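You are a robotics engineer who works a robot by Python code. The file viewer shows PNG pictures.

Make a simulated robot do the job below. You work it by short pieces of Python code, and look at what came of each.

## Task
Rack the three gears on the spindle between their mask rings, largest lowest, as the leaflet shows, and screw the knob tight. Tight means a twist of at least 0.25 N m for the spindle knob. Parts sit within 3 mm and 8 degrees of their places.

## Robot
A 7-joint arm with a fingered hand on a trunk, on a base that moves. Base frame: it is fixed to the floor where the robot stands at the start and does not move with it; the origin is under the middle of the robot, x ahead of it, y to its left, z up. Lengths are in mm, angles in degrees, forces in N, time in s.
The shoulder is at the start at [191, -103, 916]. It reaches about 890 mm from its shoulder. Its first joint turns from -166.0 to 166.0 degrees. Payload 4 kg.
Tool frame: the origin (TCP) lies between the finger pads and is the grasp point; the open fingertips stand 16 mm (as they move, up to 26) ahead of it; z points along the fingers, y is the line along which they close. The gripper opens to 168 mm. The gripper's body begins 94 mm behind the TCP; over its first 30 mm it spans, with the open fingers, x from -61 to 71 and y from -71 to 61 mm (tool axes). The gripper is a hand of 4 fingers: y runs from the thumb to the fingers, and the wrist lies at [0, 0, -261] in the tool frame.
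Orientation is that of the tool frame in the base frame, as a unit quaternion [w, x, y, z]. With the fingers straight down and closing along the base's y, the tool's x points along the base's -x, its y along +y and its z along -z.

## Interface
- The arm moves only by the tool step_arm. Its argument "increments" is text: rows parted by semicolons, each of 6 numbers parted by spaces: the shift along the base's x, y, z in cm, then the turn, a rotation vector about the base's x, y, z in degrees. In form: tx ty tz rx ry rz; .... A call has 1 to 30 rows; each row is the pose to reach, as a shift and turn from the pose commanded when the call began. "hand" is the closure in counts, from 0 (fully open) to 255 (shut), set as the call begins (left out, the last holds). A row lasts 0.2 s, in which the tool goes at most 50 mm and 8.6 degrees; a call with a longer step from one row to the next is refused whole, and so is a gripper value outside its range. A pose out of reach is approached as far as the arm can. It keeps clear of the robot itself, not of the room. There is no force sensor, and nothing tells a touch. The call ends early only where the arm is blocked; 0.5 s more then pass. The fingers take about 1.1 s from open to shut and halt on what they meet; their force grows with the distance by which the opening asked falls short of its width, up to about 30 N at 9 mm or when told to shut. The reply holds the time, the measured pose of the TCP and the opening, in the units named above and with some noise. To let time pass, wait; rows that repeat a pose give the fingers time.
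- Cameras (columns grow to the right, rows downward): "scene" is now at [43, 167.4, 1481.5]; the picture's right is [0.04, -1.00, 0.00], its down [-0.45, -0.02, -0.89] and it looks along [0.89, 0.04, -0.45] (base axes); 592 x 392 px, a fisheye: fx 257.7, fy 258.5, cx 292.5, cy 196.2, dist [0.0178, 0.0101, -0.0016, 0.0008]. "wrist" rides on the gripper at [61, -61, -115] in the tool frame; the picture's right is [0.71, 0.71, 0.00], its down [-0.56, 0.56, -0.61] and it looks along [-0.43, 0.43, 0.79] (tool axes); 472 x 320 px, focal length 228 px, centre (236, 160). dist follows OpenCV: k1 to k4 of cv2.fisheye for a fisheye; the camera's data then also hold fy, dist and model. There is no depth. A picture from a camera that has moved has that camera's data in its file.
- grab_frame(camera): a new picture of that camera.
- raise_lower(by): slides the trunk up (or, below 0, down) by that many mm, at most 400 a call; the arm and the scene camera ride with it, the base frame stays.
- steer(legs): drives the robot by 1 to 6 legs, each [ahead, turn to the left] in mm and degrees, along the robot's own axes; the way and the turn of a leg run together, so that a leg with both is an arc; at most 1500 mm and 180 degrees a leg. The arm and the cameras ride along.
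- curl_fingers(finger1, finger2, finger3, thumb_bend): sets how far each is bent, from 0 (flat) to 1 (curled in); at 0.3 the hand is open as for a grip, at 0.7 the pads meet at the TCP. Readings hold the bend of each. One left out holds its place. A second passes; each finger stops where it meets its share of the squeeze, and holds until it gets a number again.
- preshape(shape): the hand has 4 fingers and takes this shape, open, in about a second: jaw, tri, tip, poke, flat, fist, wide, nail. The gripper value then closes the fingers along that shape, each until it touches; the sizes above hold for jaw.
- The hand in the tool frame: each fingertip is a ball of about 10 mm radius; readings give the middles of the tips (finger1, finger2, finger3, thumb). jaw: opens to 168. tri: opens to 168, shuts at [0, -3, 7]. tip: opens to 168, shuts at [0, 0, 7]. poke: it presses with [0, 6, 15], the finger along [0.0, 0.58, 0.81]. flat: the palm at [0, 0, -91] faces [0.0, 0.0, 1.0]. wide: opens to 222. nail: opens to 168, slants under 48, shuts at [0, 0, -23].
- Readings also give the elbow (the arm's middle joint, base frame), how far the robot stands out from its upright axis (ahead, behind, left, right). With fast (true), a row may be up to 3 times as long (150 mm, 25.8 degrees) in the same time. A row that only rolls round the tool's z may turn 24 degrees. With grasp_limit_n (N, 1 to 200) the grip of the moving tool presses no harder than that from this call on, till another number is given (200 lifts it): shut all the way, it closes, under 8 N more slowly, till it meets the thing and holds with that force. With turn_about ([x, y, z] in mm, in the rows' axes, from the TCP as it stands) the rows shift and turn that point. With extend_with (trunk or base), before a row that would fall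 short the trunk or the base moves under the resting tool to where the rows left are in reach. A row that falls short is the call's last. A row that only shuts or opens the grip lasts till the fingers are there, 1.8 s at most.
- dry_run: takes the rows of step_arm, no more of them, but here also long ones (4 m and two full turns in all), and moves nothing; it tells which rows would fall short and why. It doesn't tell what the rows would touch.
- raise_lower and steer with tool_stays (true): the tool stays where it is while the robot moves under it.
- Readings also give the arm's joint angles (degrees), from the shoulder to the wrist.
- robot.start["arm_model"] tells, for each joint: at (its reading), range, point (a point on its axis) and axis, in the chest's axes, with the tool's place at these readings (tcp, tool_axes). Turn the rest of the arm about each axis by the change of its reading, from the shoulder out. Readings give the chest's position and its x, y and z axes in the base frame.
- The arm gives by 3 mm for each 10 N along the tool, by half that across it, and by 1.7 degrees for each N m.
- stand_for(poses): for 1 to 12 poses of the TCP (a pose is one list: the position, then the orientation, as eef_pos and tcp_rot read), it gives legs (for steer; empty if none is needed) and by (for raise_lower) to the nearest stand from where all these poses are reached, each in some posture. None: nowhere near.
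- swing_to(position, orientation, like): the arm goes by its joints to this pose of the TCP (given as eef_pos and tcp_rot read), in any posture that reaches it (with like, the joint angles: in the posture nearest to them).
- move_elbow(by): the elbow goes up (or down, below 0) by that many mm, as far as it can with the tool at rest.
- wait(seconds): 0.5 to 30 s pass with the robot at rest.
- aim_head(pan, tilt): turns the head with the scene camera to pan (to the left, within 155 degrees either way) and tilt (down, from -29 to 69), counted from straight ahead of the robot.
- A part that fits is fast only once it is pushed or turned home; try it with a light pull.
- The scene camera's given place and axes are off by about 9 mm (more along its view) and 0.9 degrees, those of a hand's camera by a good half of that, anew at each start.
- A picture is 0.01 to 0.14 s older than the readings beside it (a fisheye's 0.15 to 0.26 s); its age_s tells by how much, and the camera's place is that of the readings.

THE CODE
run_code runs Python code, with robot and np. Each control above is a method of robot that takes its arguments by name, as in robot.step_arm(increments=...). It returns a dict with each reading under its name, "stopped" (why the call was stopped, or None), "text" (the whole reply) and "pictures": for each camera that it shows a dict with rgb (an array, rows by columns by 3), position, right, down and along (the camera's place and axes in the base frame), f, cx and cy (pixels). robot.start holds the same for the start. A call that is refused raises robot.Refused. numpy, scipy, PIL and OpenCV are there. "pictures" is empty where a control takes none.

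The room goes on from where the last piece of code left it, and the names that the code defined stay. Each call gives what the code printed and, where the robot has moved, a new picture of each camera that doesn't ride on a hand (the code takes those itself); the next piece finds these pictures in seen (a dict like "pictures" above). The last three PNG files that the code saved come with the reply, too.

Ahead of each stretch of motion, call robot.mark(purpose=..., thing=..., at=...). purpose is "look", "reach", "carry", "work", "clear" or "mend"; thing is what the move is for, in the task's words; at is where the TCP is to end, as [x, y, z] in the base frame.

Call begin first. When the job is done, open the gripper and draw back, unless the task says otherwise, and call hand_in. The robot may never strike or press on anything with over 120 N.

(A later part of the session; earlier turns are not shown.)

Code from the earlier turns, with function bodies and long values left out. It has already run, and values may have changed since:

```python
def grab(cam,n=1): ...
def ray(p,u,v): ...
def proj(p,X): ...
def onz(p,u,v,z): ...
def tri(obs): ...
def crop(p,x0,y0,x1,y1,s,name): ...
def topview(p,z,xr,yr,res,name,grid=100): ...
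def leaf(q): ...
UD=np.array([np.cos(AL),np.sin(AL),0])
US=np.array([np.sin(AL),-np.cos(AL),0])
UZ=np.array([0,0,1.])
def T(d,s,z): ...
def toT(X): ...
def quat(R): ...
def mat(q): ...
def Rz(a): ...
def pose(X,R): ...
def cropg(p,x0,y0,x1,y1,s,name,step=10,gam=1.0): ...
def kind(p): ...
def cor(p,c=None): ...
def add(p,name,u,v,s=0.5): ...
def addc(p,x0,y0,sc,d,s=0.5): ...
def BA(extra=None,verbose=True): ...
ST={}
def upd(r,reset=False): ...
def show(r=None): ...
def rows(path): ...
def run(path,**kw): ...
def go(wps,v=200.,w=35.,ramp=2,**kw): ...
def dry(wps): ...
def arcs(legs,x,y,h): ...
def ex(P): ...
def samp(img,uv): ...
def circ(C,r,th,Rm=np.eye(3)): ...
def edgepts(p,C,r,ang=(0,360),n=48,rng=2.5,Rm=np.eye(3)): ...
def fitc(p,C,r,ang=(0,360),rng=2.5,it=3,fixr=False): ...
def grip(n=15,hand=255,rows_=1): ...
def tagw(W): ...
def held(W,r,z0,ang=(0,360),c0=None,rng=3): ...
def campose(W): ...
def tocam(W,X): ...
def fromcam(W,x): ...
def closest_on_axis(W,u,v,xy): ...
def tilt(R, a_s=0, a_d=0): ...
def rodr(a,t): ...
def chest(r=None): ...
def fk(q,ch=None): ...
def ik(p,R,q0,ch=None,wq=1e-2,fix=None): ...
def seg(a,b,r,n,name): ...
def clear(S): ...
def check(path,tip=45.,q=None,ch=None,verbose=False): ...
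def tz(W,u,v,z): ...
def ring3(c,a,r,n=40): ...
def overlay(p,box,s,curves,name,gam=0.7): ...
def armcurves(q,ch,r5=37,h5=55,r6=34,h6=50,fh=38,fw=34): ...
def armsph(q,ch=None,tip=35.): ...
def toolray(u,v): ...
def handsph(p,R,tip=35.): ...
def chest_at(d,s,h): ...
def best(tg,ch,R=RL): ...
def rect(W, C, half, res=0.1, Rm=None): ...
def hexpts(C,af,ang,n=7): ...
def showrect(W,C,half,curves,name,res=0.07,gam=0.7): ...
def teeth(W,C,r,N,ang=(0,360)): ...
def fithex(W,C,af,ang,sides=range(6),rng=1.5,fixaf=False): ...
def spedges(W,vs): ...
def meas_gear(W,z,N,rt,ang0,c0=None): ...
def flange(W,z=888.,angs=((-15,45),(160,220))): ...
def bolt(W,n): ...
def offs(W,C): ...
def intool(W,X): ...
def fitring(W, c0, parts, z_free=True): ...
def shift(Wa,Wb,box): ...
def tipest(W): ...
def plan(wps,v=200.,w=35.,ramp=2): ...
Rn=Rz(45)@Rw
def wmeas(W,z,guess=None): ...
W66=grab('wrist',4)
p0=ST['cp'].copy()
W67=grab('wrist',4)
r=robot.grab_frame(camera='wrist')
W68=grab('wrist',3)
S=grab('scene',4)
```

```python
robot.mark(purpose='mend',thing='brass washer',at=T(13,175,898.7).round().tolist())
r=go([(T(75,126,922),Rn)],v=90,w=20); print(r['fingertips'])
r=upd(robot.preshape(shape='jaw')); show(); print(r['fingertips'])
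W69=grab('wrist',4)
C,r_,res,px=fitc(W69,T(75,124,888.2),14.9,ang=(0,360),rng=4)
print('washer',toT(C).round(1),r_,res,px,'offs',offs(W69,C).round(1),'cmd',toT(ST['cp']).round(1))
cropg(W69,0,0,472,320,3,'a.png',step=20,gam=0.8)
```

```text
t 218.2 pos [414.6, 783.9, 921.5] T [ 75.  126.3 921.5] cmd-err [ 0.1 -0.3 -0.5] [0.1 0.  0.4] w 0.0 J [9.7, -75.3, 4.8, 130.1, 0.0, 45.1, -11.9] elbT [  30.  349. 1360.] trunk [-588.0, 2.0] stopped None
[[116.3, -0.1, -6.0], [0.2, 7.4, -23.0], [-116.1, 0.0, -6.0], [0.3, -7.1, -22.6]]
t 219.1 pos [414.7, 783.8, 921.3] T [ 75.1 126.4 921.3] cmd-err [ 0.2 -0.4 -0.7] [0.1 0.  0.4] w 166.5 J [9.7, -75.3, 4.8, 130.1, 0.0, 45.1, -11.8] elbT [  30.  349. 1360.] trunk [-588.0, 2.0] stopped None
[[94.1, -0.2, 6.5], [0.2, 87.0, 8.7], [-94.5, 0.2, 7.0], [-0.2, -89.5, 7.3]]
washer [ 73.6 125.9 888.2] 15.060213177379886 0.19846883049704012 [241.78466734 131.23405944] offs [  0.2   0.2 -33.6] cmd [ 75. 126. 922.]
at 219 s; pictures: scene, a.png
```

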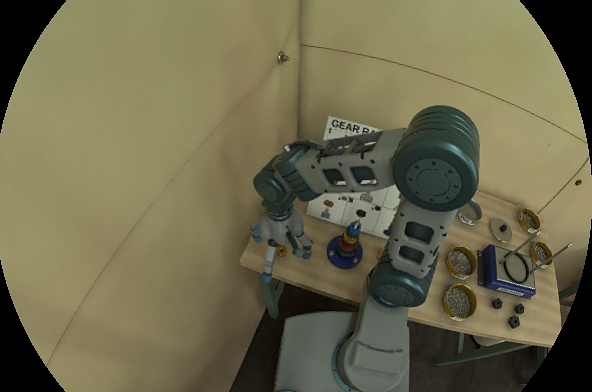

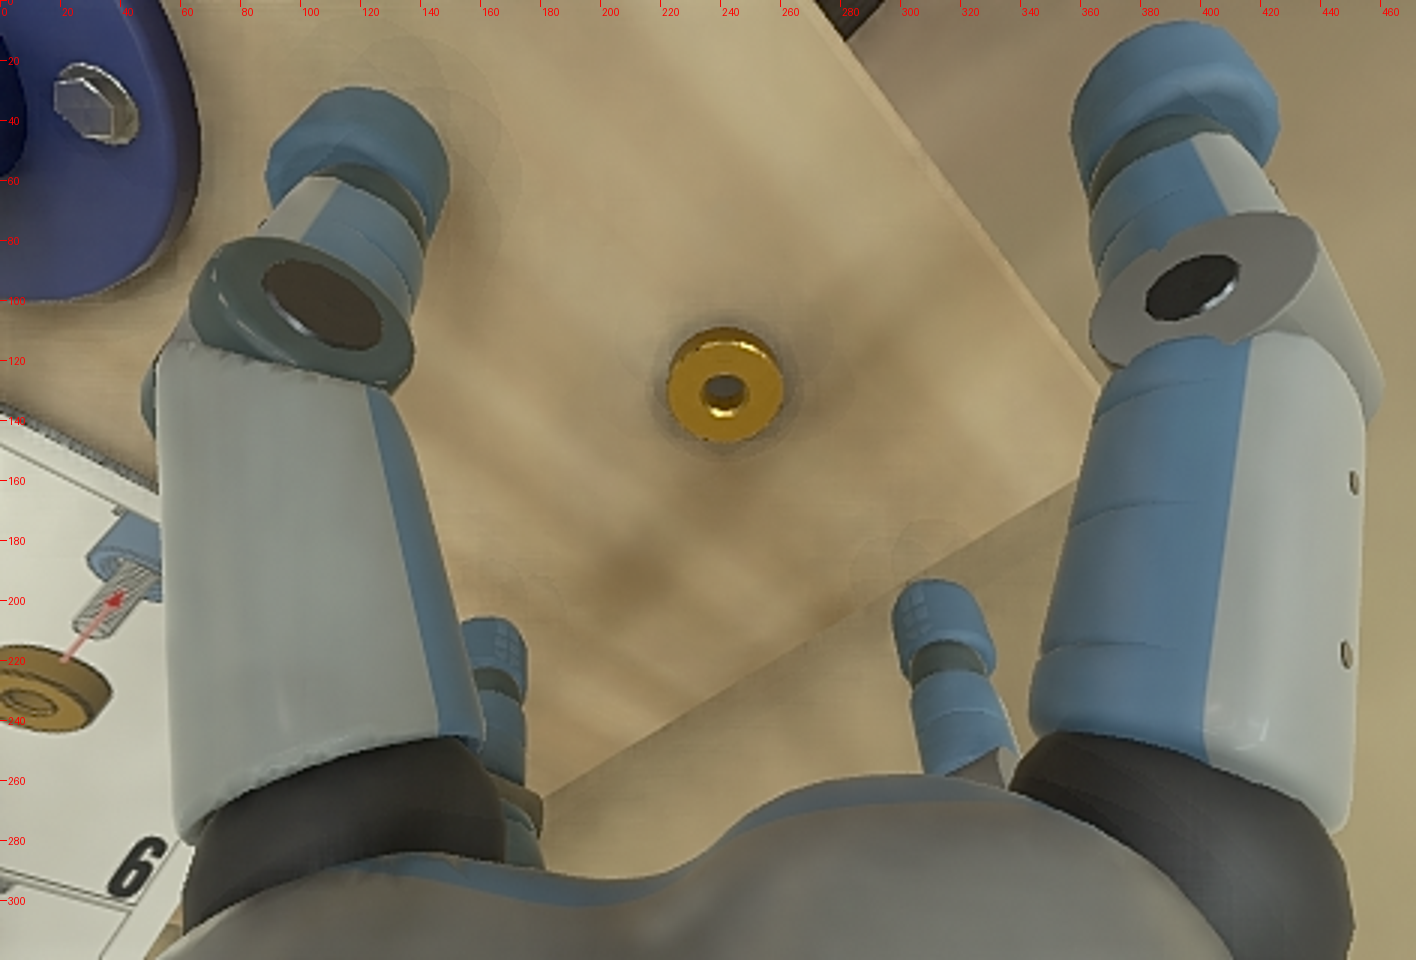

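```python
Re=Rz(-90)@Rn
print('x',[round(float(Re[:,0]@u),2) for u in (UD,US,UZ)],'y',[round(float(Re[:,1]@u),2) for u in (UD,US,UZ)])
wps=[(T(75.2,126.2,898.7),None),(T(73,128.3,898.7),None),(T(18,177,898.7),Re)]
path=plan(wps,v=[22,15,60],w=40); print(len(path)); check(path,27)
r=run(path,hand=202); print(r['fingertips'])
W70=grab('wrist',4)
cropg(W70,0,0,472,320,3,'a.png',step=20,gam=0.8)
cropg(W70,170,90,320,210,9,'b.png',step=10,gam=0.8)
```

```text
x [-0.0, -1.0, 0.0] y [1.0, -0.0, 0.0]
20
ikerr 0.0 q [  6. -83.  -4. 147.  -0.  37.  90.] {'lwall': (50, 'finger', 0), 'bwall': (449, 'finger', 0), 'table': (2, 'tip', 6), 'leaf': (88, 'finger', 5), 'post': (376, 'upper', 0), 'spindle': (83, 'finger', 14)}
t 223.4 pos [372.7, 721.9, 898.1] T [ 19.7 176.7 898.1] cmd-err [ 1.6  0.7 -0.6] [0.2 0.1 0. ] w 35.4 J [7.4, -84.1, -4.4, 145.8, 0.0, 38.3, 89.6] elbT [  16.  383. 1363.] trunk [-588.0, 2.0] stopped None
[[27.2, 0.4, 7.3], [0.9, 27.3, 7.5], [-27.0, 0.1, 6.6], [0.3, -26.3, 6.6]]
at 223 s; pictures: scene, a.png, b.png
```

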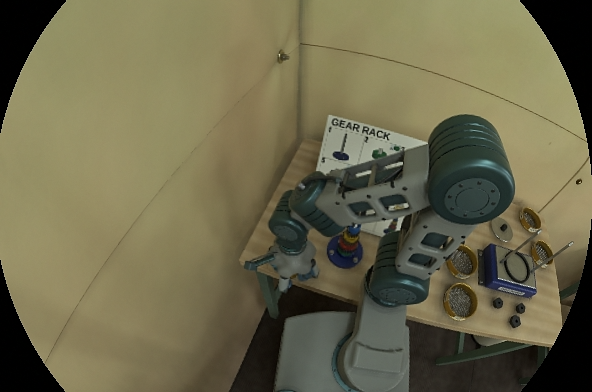

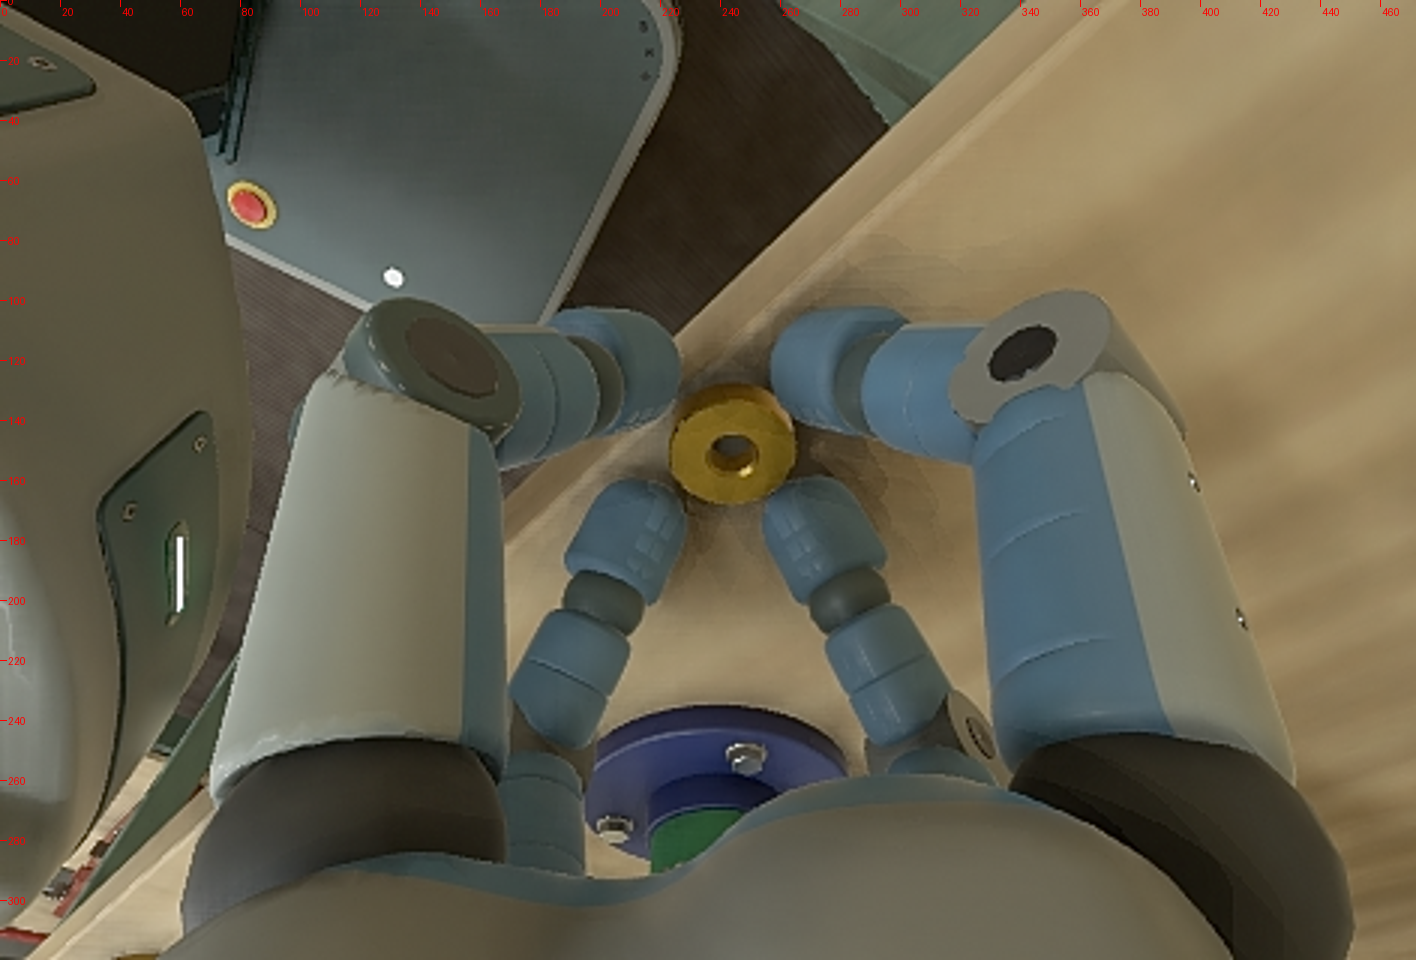

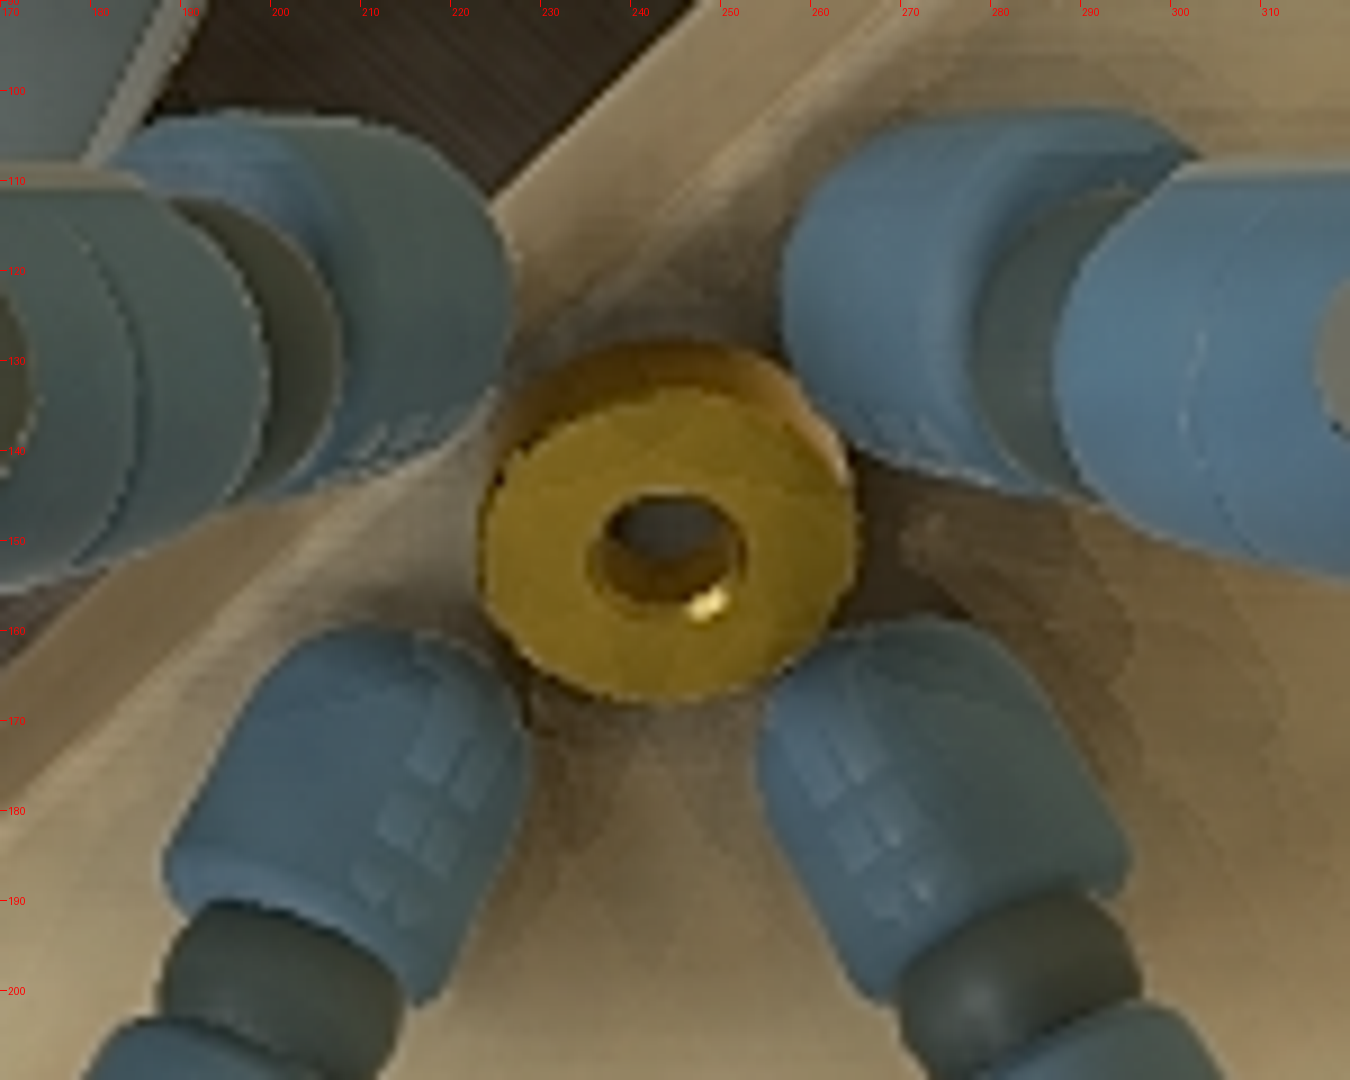

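```python
C,r_,res,px=fitc(W70,onz(cor(W70),244,150.5,888.2),14.9,ang=(0,360),rng=1.5)
print('washer',toT(C).round(1),r_,res,px,'offs',offs(W70,C).round(1),'cmd',toT(ST['cp']).round(1),'cam',toT(cor(W70)['position']).round(1))
# brightness profile across the edge, as if all lay at bench height
from scipy.ndimage import map_coordinates
def prof(W,ss,ds,z):
    out=[]
    for d in ds:
        uv=proj(cor(W),np.array([T(d,s,z) for s in ss])); out.append(map_coordinates(W['rgbf'].mean(2),[uv[:,1],uv[:,0]],order=1).mean())
    return np.array(out)
ds=np.arange(-14,14,0.5)
for ss in (np.linspace(95,135,20),np.linspace(200,215,10)):
    print([ (float(d),int(v)) for d,v in zip(ds,prof(W70,ss,ds,880.3))])
print([ (j['range']) for j in robot.start['arm_model']['joints']] if 'joints' in robot.start['arm_model'] else robot.start['arm_model'])
Ret=tilt(Re,0,-14.3)
pth=[(T(14,177,925),Ret),(T(12,177,890),Ret),(T(30,180,930),Ret),(T(60,200,1075),Ret),(T(132,295,1075),Ret),(T(132,295,1035),Ret)]
print(robot.dry_run(increments=rows(pth))['text'])
check(pth,27,verbose=True)
```

```text
washer [ 20.5 174.6 888.2] 14.985974284898921 0.2959390055178739 [244.22093625 151.88069356] offs [  3.    1.5 -10.3] cmd [ 18.  177.  898.7] cam [ -49.7  111.8 1020.6]
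[(-14.0, 34), (-13.5, 34), (-13.0, 35), (-12.5, 36), (-12.0, 35), (-11.5, 35), (-11.0, 36), (-10.5, 35), (-10.0, 35), (-9.5, 34), (-9.0, 30), (-8.5, 34), (-8.0, 96), (-7.5, 125), (-7.0, 118), (-6.5, 114), (-6.0, 113), (-5.5, 112), (-5.0, 111), (-4.5, 109), (-4.0, 108), (-3.5, 108), (-3.0, 107), (-2.5, 106), (-2.0, 104), (-1.5, 103), (-1.0, 102), (-0.5, 102), (0.0, 101), (0.5, 100), (1.0, 108), (1.5, 119), (2.0, 121), (2.5, 125), (3.0, 123), (3.5, 120), (4.0, 116), (4.5, 112), (5.0, 107), (5.5, 107), (6.0, 106), (6.5, 105), (7.0, 104), (7.5, 103), (8.0, 102), (8.5, 101), (9.0, 101), (9.5, 101), (10.0, 101), (10.5, 101), (11.0, 101), (11.5, 101), (12.0, 101), (12.5, 101), (13.0, 101), (13.5, 101)]
[(-14.0, 51), (-13.5, 51), (-13.0, 52), (-12.5, 54), (-12.0, 56), (-11.5, 55), (-11.0, 52), (-10.5, 52), (-10.0, 55), (-9.5, 58), (-9.0, 59), (-8.5, 61), (-8.0, 66), (-7.5, 66), (-7.0, 66), (-6.5, 67), (-6.0, 69), (-5.5, 70), (-5.0, 70), (-4.5, 70), (-4.0, 69), (-3.5, 69), (-3.0, 69), (-2.5, 69), (-2.0, 70), (-1.5, 71), (-1.0, 73), (-0.5, 74), (0.0, 74), (0.5, 78), (1.0, 88), (1.5, 95), (2.0, 101), (2.5, 103), (3.0, 101), (3.5, 97), (4.0, 91), (4.5, 85), (5.0, 83), (5.5, 83), (6.0, 82), (6.5, 81), (7.0, 81), (7.5, 79), (8.0, 70), (8.5, 61), (9.0, 57), (9.5, 55), (10.0, 55), (10.5, 54), (11.0, 54), (11.5, 54), (12.0, 54), (12.5, 54), (13.0, 54), (13.5, 53)]
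{'at': [38.16, -43.1, -1.15, 100.22, -0.12, 80.93, -84.94], 'range': [[-164.0, 164.0], [-135.0, 135.0], [-84.0, 118.0], [2.0, 147.0], [-84.0, 84.0], [-115.0, 115.0], [-172.0, 172.0]], 'point': [[60.0, 0.0, -159.7], [190.5, -102.6, -79.7], [190.5, -102.6, 0.1], [221.0, -99.9, 263.0], [434.8, -81.5, 265.2], [508.5, -75.0, 253.4], [508.5, -74.9, 183.4]], 'axis': [[0.0, 0.0, -1.0], [0.0, 0.0, -1.0], [-0.0861, 0.9963, 0.0], [-0.0861, 0.9963, 0.0], [-0.157, -0.0136, -0.9875], [-0.0881, 0.9961, 0.0003], [0.0, 0.0003, -1.0]], 'slides': [False, False, False, False, False, False, False], 'tcp': [508.5, -74.9, -7.4], 'tool_axes': [[-1.0, 0.0, 0.0], [0.0, 1.0, 0.0003], [0.0, 0.0003, -1.0]]}
every row is in reach
fingertips at the last pose, as now bent (base frame): [[506.0, 661.0, 1029.0], [538.0, 641.0, 1035.0], [519.0, 609.0, 1029.0], [487.0, 629.0, 1022.0]]
0 [ 14. 177. 925.] [  -0. -102.   -9.  147.   19.   47.  101.] 0.0 {'lwall': (91, 'cam'), 'bwall': (519, 'elbow'), 'table': (22, 'tip'), 'leaf': (168, 'finger'), 'post': (403, 'upper'), 'spindle': (105, 'upper')}
1 [ 12. 177. 890.] [   3. -104.   -0.  147.   17.   38.  104.] 0.0 {'lwall': (91, 'cam'), 'bwall': (525, 'finger'), 'table': (-13, 'tip'), 'leaf': (154, 'finger'), 'post': (395, 'upper'), 'spindle': (109, 'upper')}
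2 [ 30. 180. 930.] [   6. -103.   -8.  144.   20.   47.   96.] 0.0 {'lwall': (94, 'cam'), 'bwall': (507, 'finger'), 'table': (27, 'tip'), 'leaf': (155, 'tip'), 'post': (387, 'upper'), 'spindle': (104, 'finger')}
3 [  60.  200. 1075.] [  14. -113.  -18.  122.   55.   74.   59.] 0.0 {'lwall': (114, 'cam'), 'bwall': (477, 'finger'), 'table': (172, 'tip'), 'leaf': (197, 'tip'), 'post': (355, 'upper'), 'spindle': (85, 'tip')}
4 [ 132.  295. 1075.] [  29. -107.  -29.  130.   52.   72.   40.] 0.0 {'lwall': (209, 'cam'), 'bwall': (405, 'finger'), 'table': (172, 'tip'), 'leaf': (134, 'tip'), 'post': (304, 'upper'), 'spindle': (15, 'tip')}
5 [ 132.  295. 1035.] [  28. -102.  -31.  140.   37.   66.   52.] 0.0 {'lwall': (209, 'cam'), 'bwall': (405, 'finger'), 'table': (132, 'tip'), 'leaf': (115, 'tip'), 'post': (304, 'upper'), 'spindle': (8, 'tip')}
ikerr 0.0 q [  28. -102.  -31.  140.   37.   66.   52.] {'lwall': (91, 'cam', 0), 'bwall': (405, 'finger', 4), 'table': (-13, 'tip', 1), 'leaf': (115, 'tip', 5), 'post': (304, 'upper', 4), 'spindle': (8, 'tip', 5)}
at 223 s; pictures: scene
```

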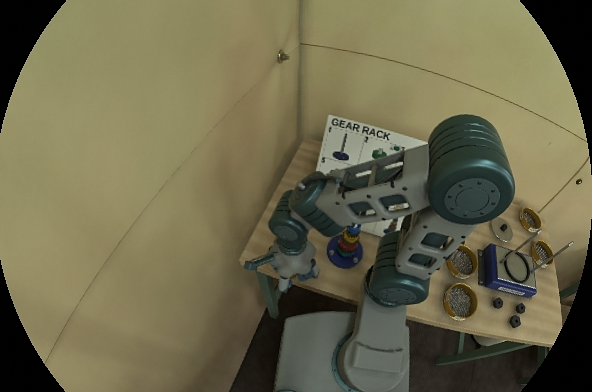

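```python
r=go([(T(11,179,898.7),None)],v=15)
W71=grab('wrist',3)
C,r_,res,px=fitc(W71,onz(cor(W71),244,151.5,888.2),14.9,ang=(0,360),rng=2.5)
print('washer',toT(C).round(1),r_,res,px,'offs',offs(W71,C).round(1))
print([ (float(d),int(v)) for d,v in zip(ds,prof(W71,np.linspace(95,135,20),ds,880.3))][20:44])
robot.mark(purpose='reach',thing='brass washer',at=T(12,178,891).round().tolist())
r=go([(T(11.5,179,906),tilt(Re,0,-3)),(T(12,178,916),Ret)],v=30,w=20)
r=upd(robot.preshape(shape='tip')); show(); print(r['fingertips'])
W72=grab('wrist',4)
cropg(W72,0,0,472,320,3,'a.png',step=20,gam=0.8)
cropg(W71,170,90,320,210,9,'b.png',step=10,gam=0.8)
```

```text
t 224.7 pos [366.4, 718.1, 899.9] T [ 12.7 178.9 899.9] cmd-err [1.6 0.5 1.2] [0.2 0.  0.2] w 35.4 J [6.9, -85.4, -5.1, 146.6, 0.0, 38.3, 91.2] elbT [  20.  387. 1362.] trunk [-581.0, 9.0] stopped None
washer [ 14.7 175.7 888.2] 15.13438596352959 0.20228284843157596 [245.48206069 150.81692336] offs [  3.    0.2 -10.4]
[(-4.0, 106), (-3.5, 105), (-3.0, 105), (-2.5, 104), (-2.0, 104), (-1.5, 102), (-1.0, 101), (-0.5, 100), (0.0, 99), (0.5, 99), (1.0, 98), (1.5, 97), (2.0, 97), (2.5, 108), (3.0, 115), (3.5, 116), (4.0, 118), (4.5, 115), (5.0, 112), (5.5, 108), (6.0, 103), (6.5, 99), (7.0, 98), (7.5, 98)]
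t 226.5 pos [367.7, 719.5, 916.3] T [ 14.3 177.8 916.3] cmd-err [2.2 0.7 0.3] [ 0.1  0.1 -0. ] w 35.4 J [7.1, -107.1, -3.6, 143.1, 18.3, 44.5, 100.4] elbT [  11.  381. 1363.] trunk [-581.0, 9.0] stopped None
t 227.4 pos [367.6, 719.9, 916.2] T [ 14.3 177.4 916.2] cmd-err [2.1 1.1 0.2] [-0.1  0.2 -0. ] w 167.2 J [7.1, -107.0, -3.6, 143.1, 18.2, 44.5, 100.4] elbT [  11.  381. 1363.] trunk [-581.0, 9.0] stopped None
[[115.2, 0.3, -5.5], [0.0, 87.0, 9.1], [-113.7, -0.1, -5.0], [-0.2, -91.4, 7.6]]
at 227 s; pictures: scene, a.png, b.png
```

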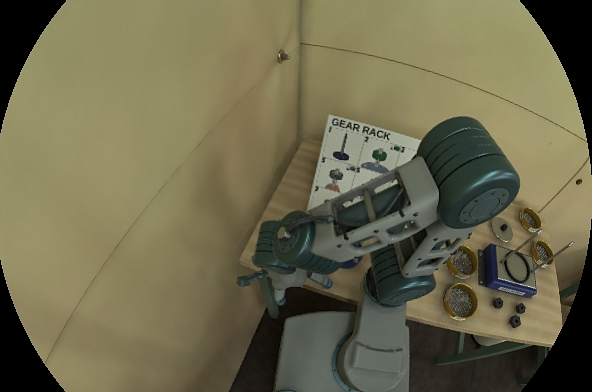

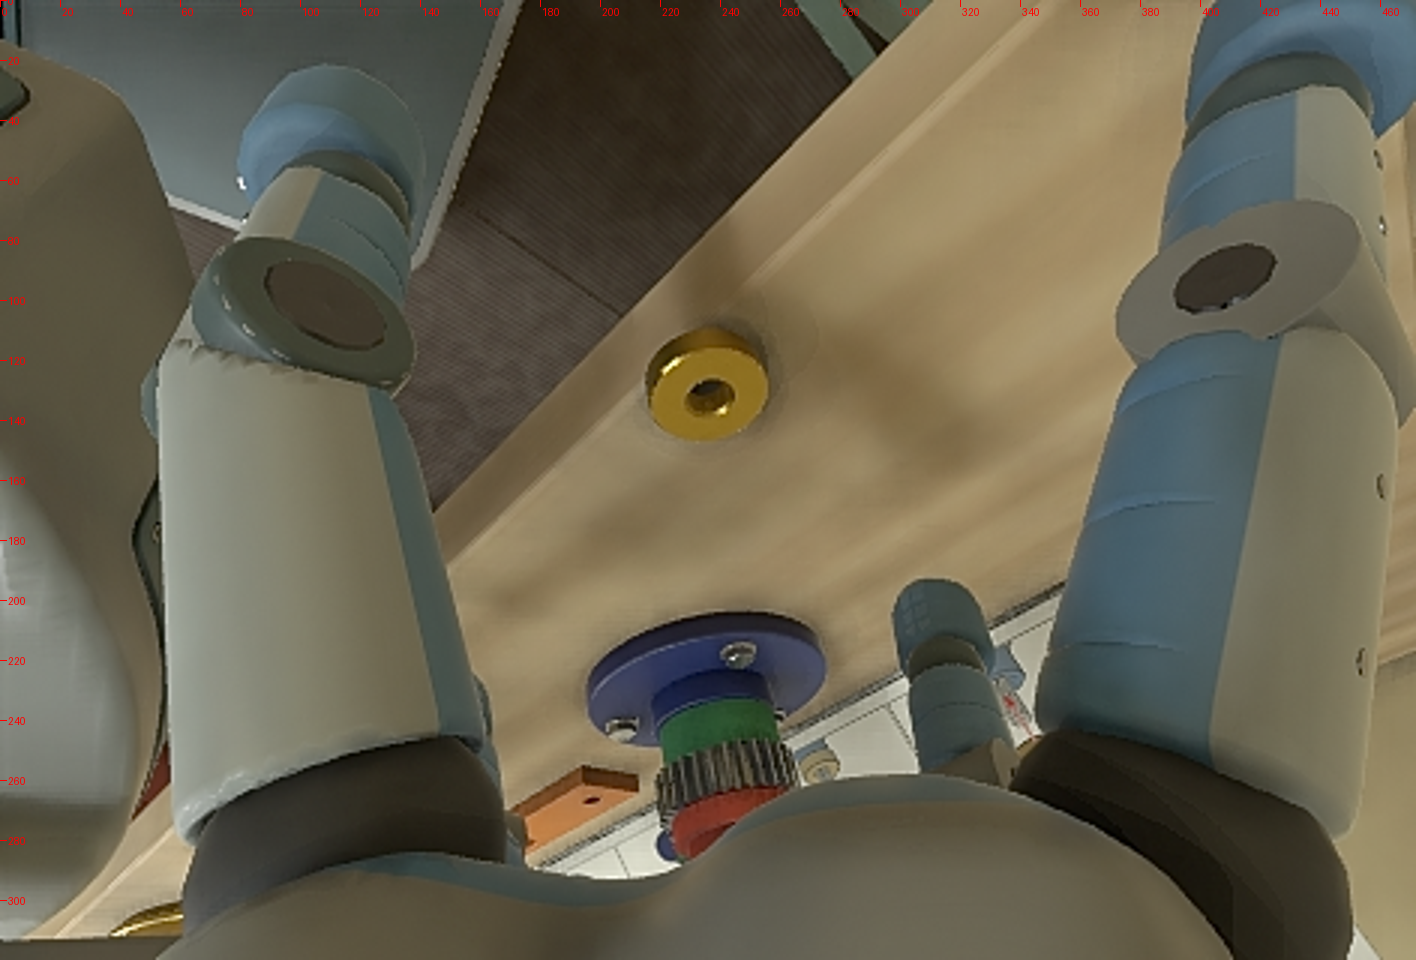

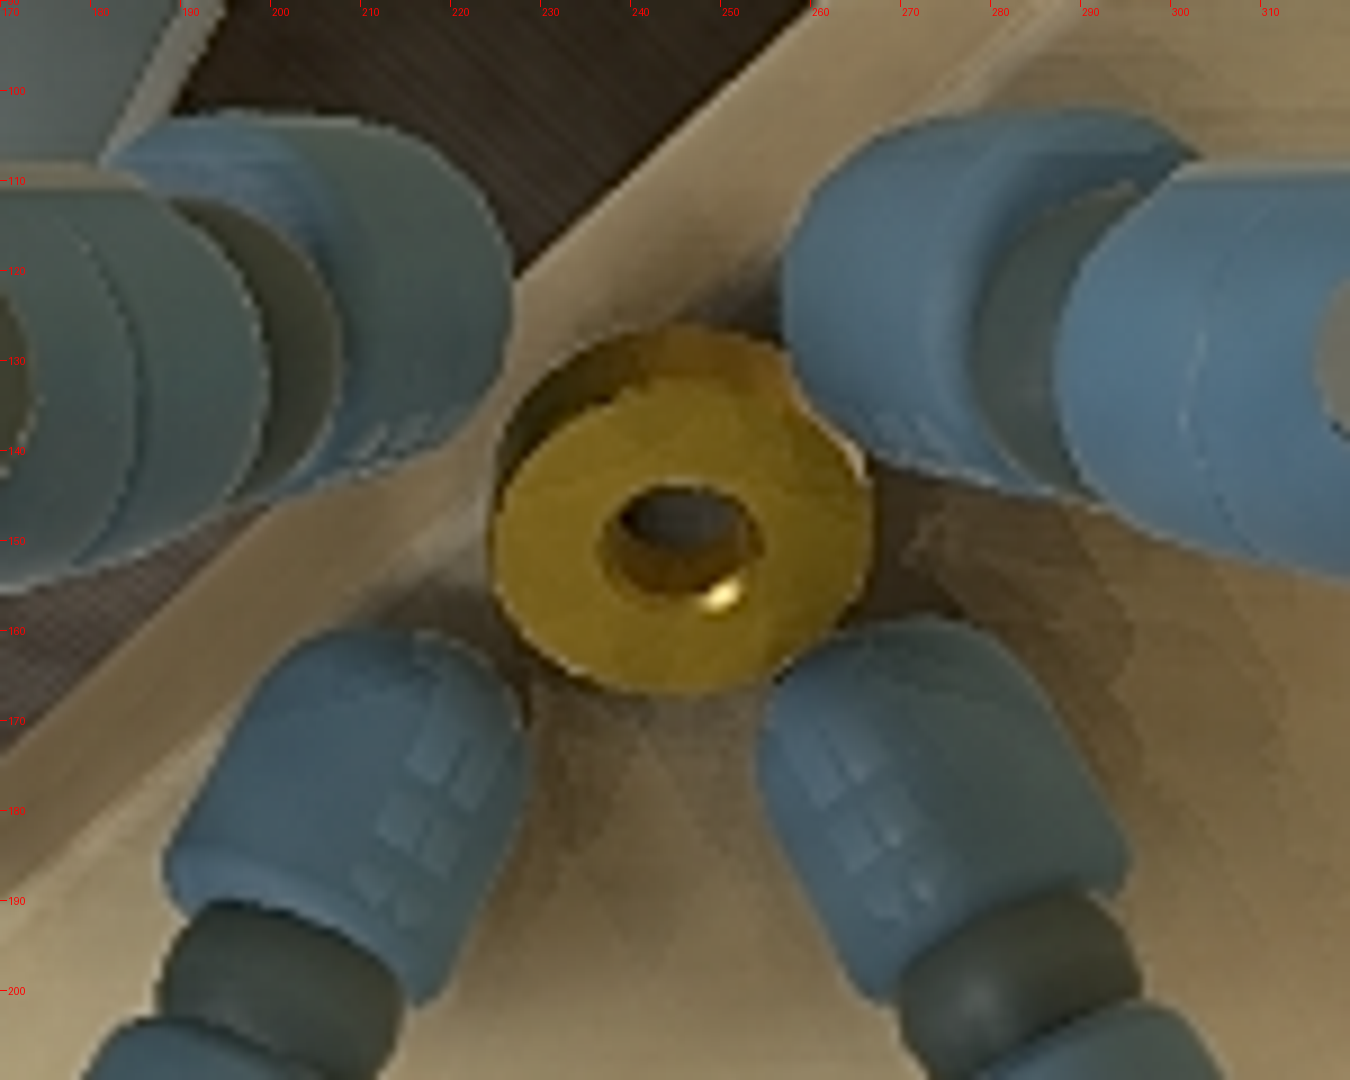

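```python
pin=np.array([-0.4,0.8,7.0])
def wm2(W,guess,rng=3,ang=(0,360)):
    C,r_,res,px=fitc(W,guess,14.95,ang=ang,rng=rng)
    wt=intool(W,C-[0,0,4]); sh=ST['cR']@(wt-pin); sh=toT(T(0,0,0)+sh)-toT(T(0,0,0))
    print('washer',toT(C).round(1),round(r_,2),round(res,2),px.round(1),'mid in tool',wt.round(1),'shift',sh.round(1),'-> cmd',(toT(ST['cp'])+sh).round(1)); return C,sh
C,sh=wm2(W72,onz(cor(W72),236,131,888.2),rng=2)
tg=toT(ST['cp'])+sh
r=go([(T(tg[0],tg[1],896),None)],v=18,hand=188); print(r['fingertips'])
W73=grab('wrist',4)
C,sh=wm2(W73,C)
cropg(W73,160,80,330,215,8,'b.png',step=10,gam=0.8)
```

```text
washer [ 13.5 176.7 888.2] 15.07 0.11 [236.3 132.5] mid in tool [-1.  -5.9 30.7] shift [ -0.6   0.6 -24.7] -> cmd [ 11.4 178.6 891.3]
t 231.2 pos [366.9, 718.3, 896.0] T [ 13.2 178.8 896. ] cmd-err [1.8 0.2 0. ] [-0.1  0.2 -0. ] w 45.5 J [16.4, -114.1, 5.0, 138.5, 17.3, 40.2, 99.9] elbT [  -2.  374. 1355.] trunk [-581.0, 9.0] stopped None
[[125.5, 0.4, -13.6], [0.2, 31.4, 5.4], [-124.3, 0.4, -13.3], [0.5, -31.0, 6.3]]
washer [ 15.5 176.4 888.2] 15.14 0.24 [244.2 150.9] mid in tool [-0.3  1.2 13.3] shift [ 1.9 -0.1 -6. ] -> cmd [ 13.3 178.6 890. ]
at 231 s; pictures: scene, b.png
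```

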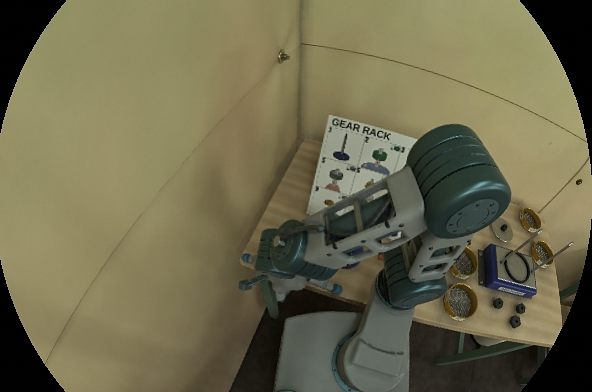

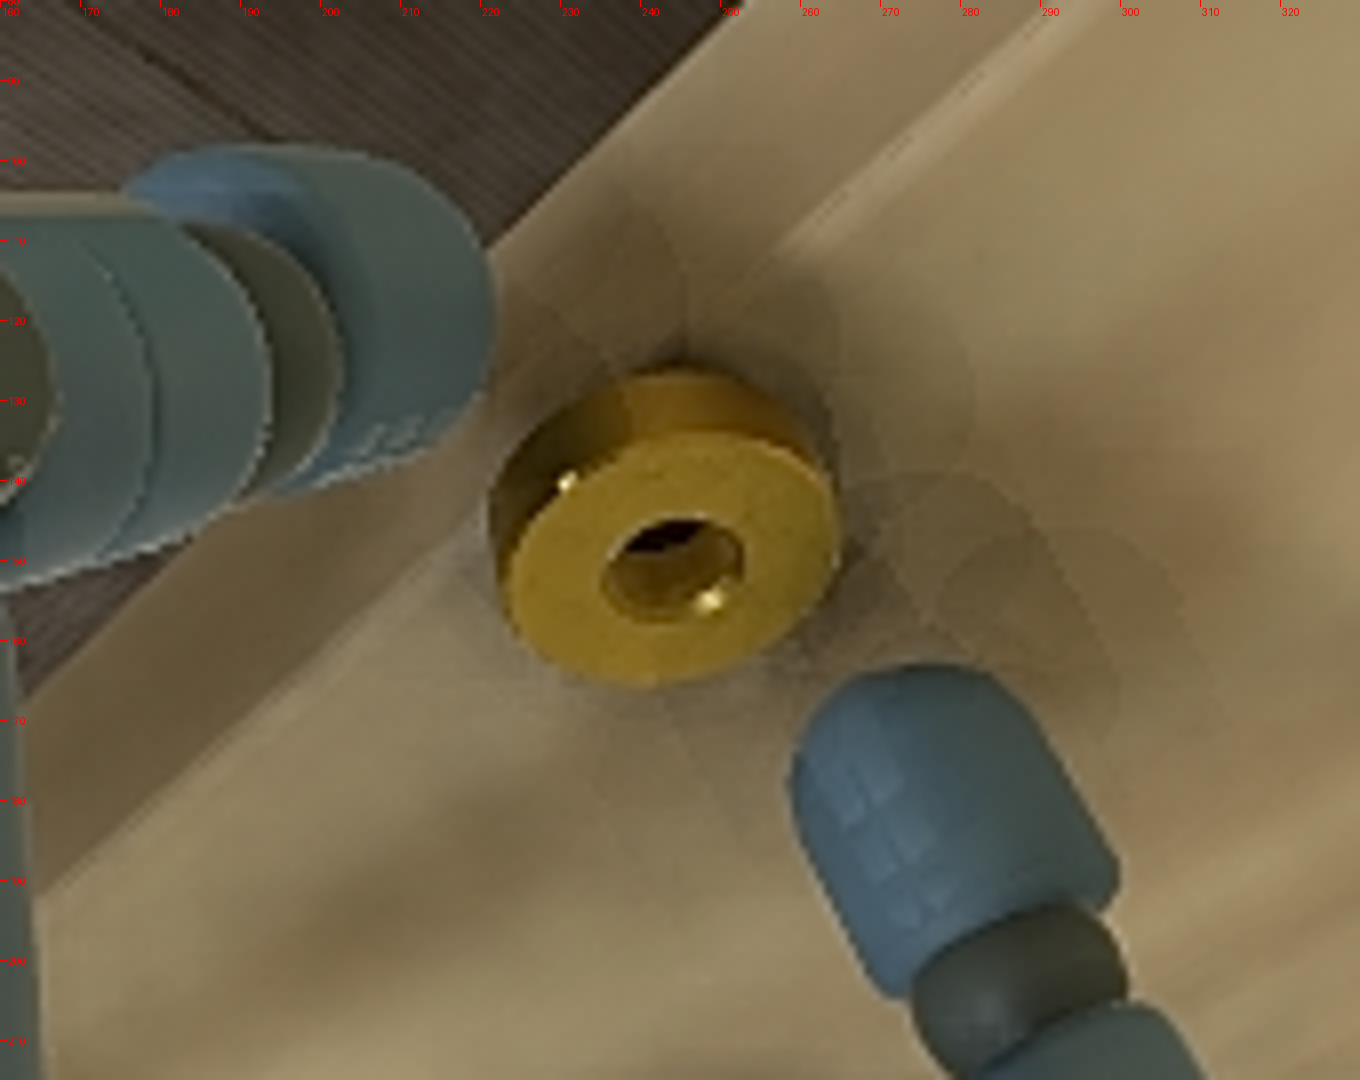

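```python
pin=np.array([-0.2,0.8,6.2])
r=go([(T(12.7,178.4,889.4),None)],v=20); print(r['fingertips'])
W74=grab('wrist',4)
C,sh=wm2(W74,C)
print(shift(W73,W74,(180,100,220,140)),shift(W73,W74,(262,172,300,205)))
cropg(W74,160,80,330,215,8,'b.png',step=10,gam=0.8)
```

```text
t 232.1 pos [366.6, 719.0, 890.9] T [ 13.1 178.1 890.9] cmd-err [0.3 0.4 1.5] [-0.1  0.2 -0. ] w 45.5 J [16.4, -113.7, 6.1, 138.8, 17.0, 38.8, 100.0] elbT [  -6.  366. 1351.] trunk [-581.0, 9.0] stopped None
[[125.5, 0.4, -13.6], [0.2, 31.4, 5.4], [-124.3, 0.4, -13.3], [0.5, -31.0, 6.3]]
washer [ 13.2 175.5 888.2] 15.01 0.19 [243.8 155.9] mid in tool [-0.1  0.2  6.2] shift [-0.5 -0.1 -0.2] -> cmd [ 12.2 178.3 889.2]
(array([0.01, 0.11], dtype=float32), 0.977) (array([ 0.11, -0.01], dtype=float32), 0.988)
at 232 s; pictures: scene, b.png
```

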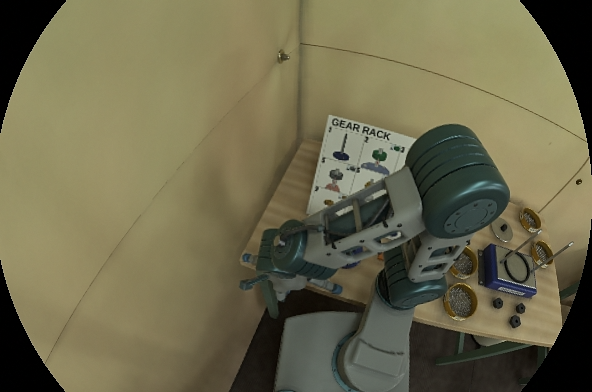

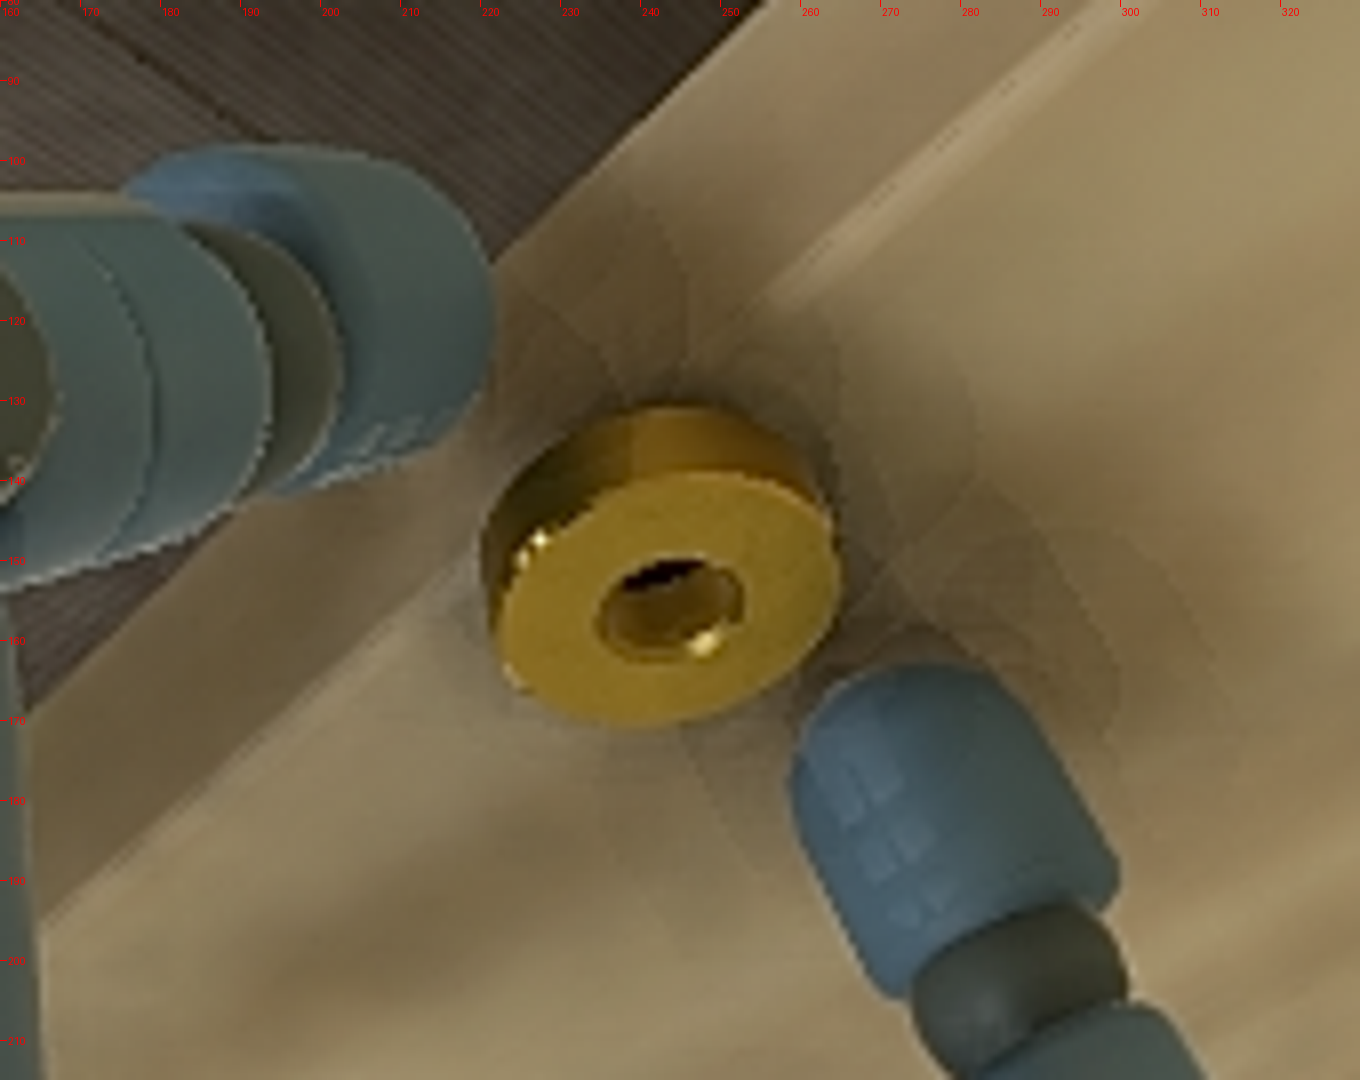

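```python
r=grip(7)
W75=grab('wrist',4)
C,sh=wm2(W75,C,ang=(0,360),rng=2)
cropg(W75,160,80,330,215,8,'b.png',step=10,gam=0.8)
cropg(W75,0,0,472,320,2,'a.png',step=20,gam=0.8)
```

```text
t 233.9 pos [367.7, 719.7, 890.8] T [ 14.3 177.7 890.8] cmd-err [1.4 1.1 1.4] [ 0.2 -0.2 -0.1] w 28.9 J [16.2, -114.0, 6.1, 138.9, 17.5, 38.8, 100.1] elbT [  -5.  364. 1355.] trunk [-581.0, 9.0] stopped None
[[112.4, 0.0, -4.7], [-0.1, 23.9, 5.7], [-112.4, 0.3, -4.0], [0.0, -20.9, 6.0]] [0.14, 0.63, 0.14, 0.64]
washer [ 15.1 175.4 888.2] 15.28 0.34 [244.9 157. ] mid in tool [-0.3  1.5  6.4] shift [ 0.7  0.1 -0.1] -> cmd [ 13.4 178.5 889.3]
at 234 s; pictures: scene, b.png, a.png
```

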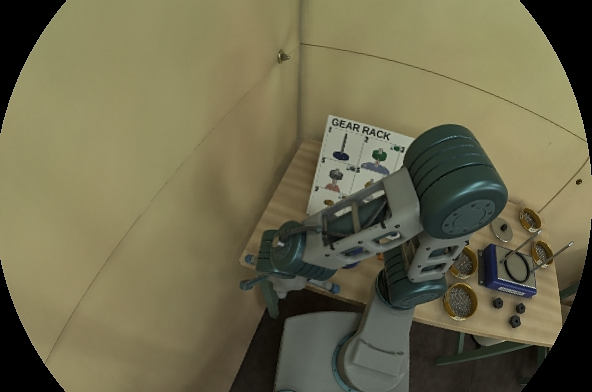

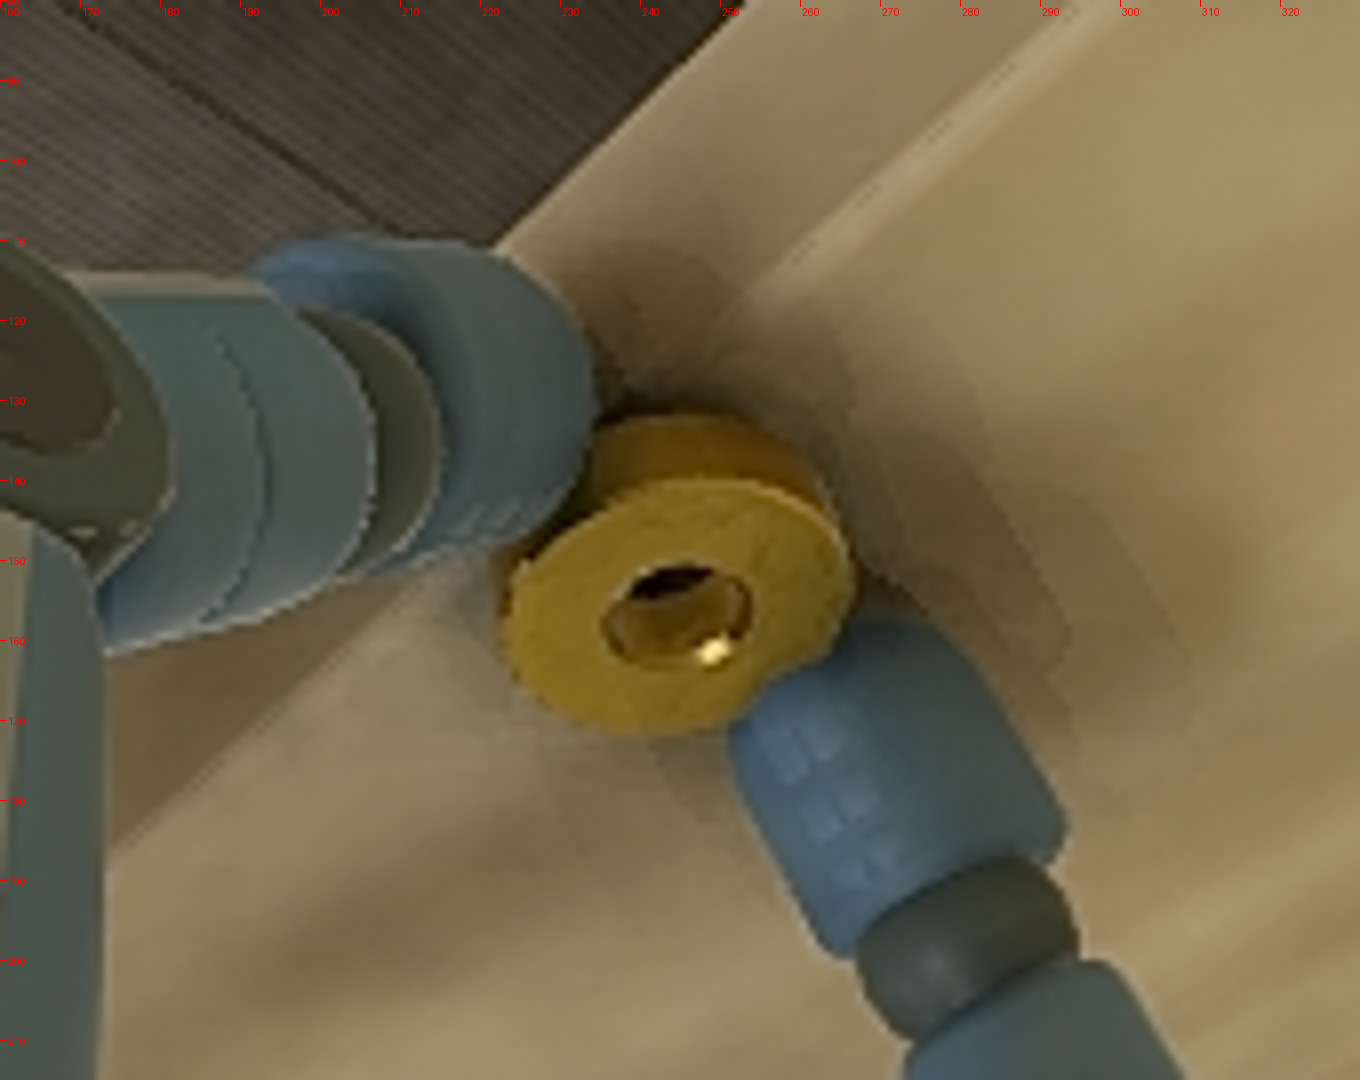

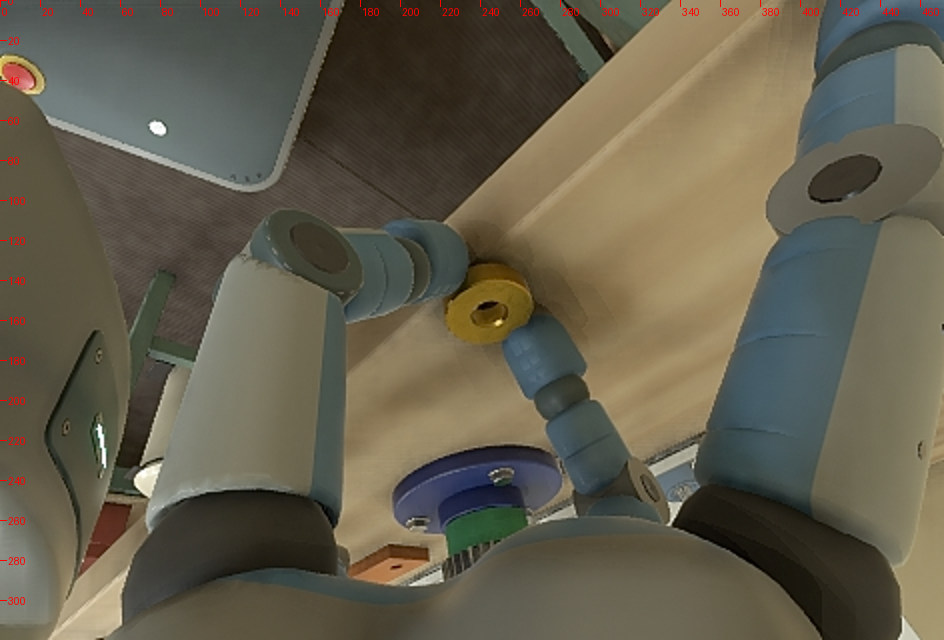

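```python
robot.mark(purpose='carry',thing='brass washer',at=[511,633,1035])
p0=ST['cp'].copy()
r=run([(p0+[0,0,3],ST['cR']),(p0+[0,0,8]+UD*0.5,ST['cR']),(p0+[0,0,12]+UD*3,ST['cR'])]); print(r['fingertips'])
W76=grab('wrist',2)
print(shift(W75,W76,(228,144,262,168)))
cropg(W76,160,80,330,215,8,'b.png',step=10,gam=0.8)
```

```text
t 235.0 pos [370.4, 720.1, 900.6] T [ 17.  177.9 900.6] cmd-err [ 1.2  0.8 -0.8] [ 0.  -0.   0.1] w 28.8 J [16.5, -113.5, 4.0, 138.4, 17.9, 41.0, 98.5] elbT [   0.  374. 1359.] trunk [-581.0, 9.0] stopped None
[[98.0, 0.4, 5.1], [0.6, 23.7, 5.2], [-97.3, 0.5, 4.6], [0.0, -20.9, 6.0]]
(array([-0.28, -0.53], dtype=float32), 0.897)
at 235 s; pictures: scene, b.png
```

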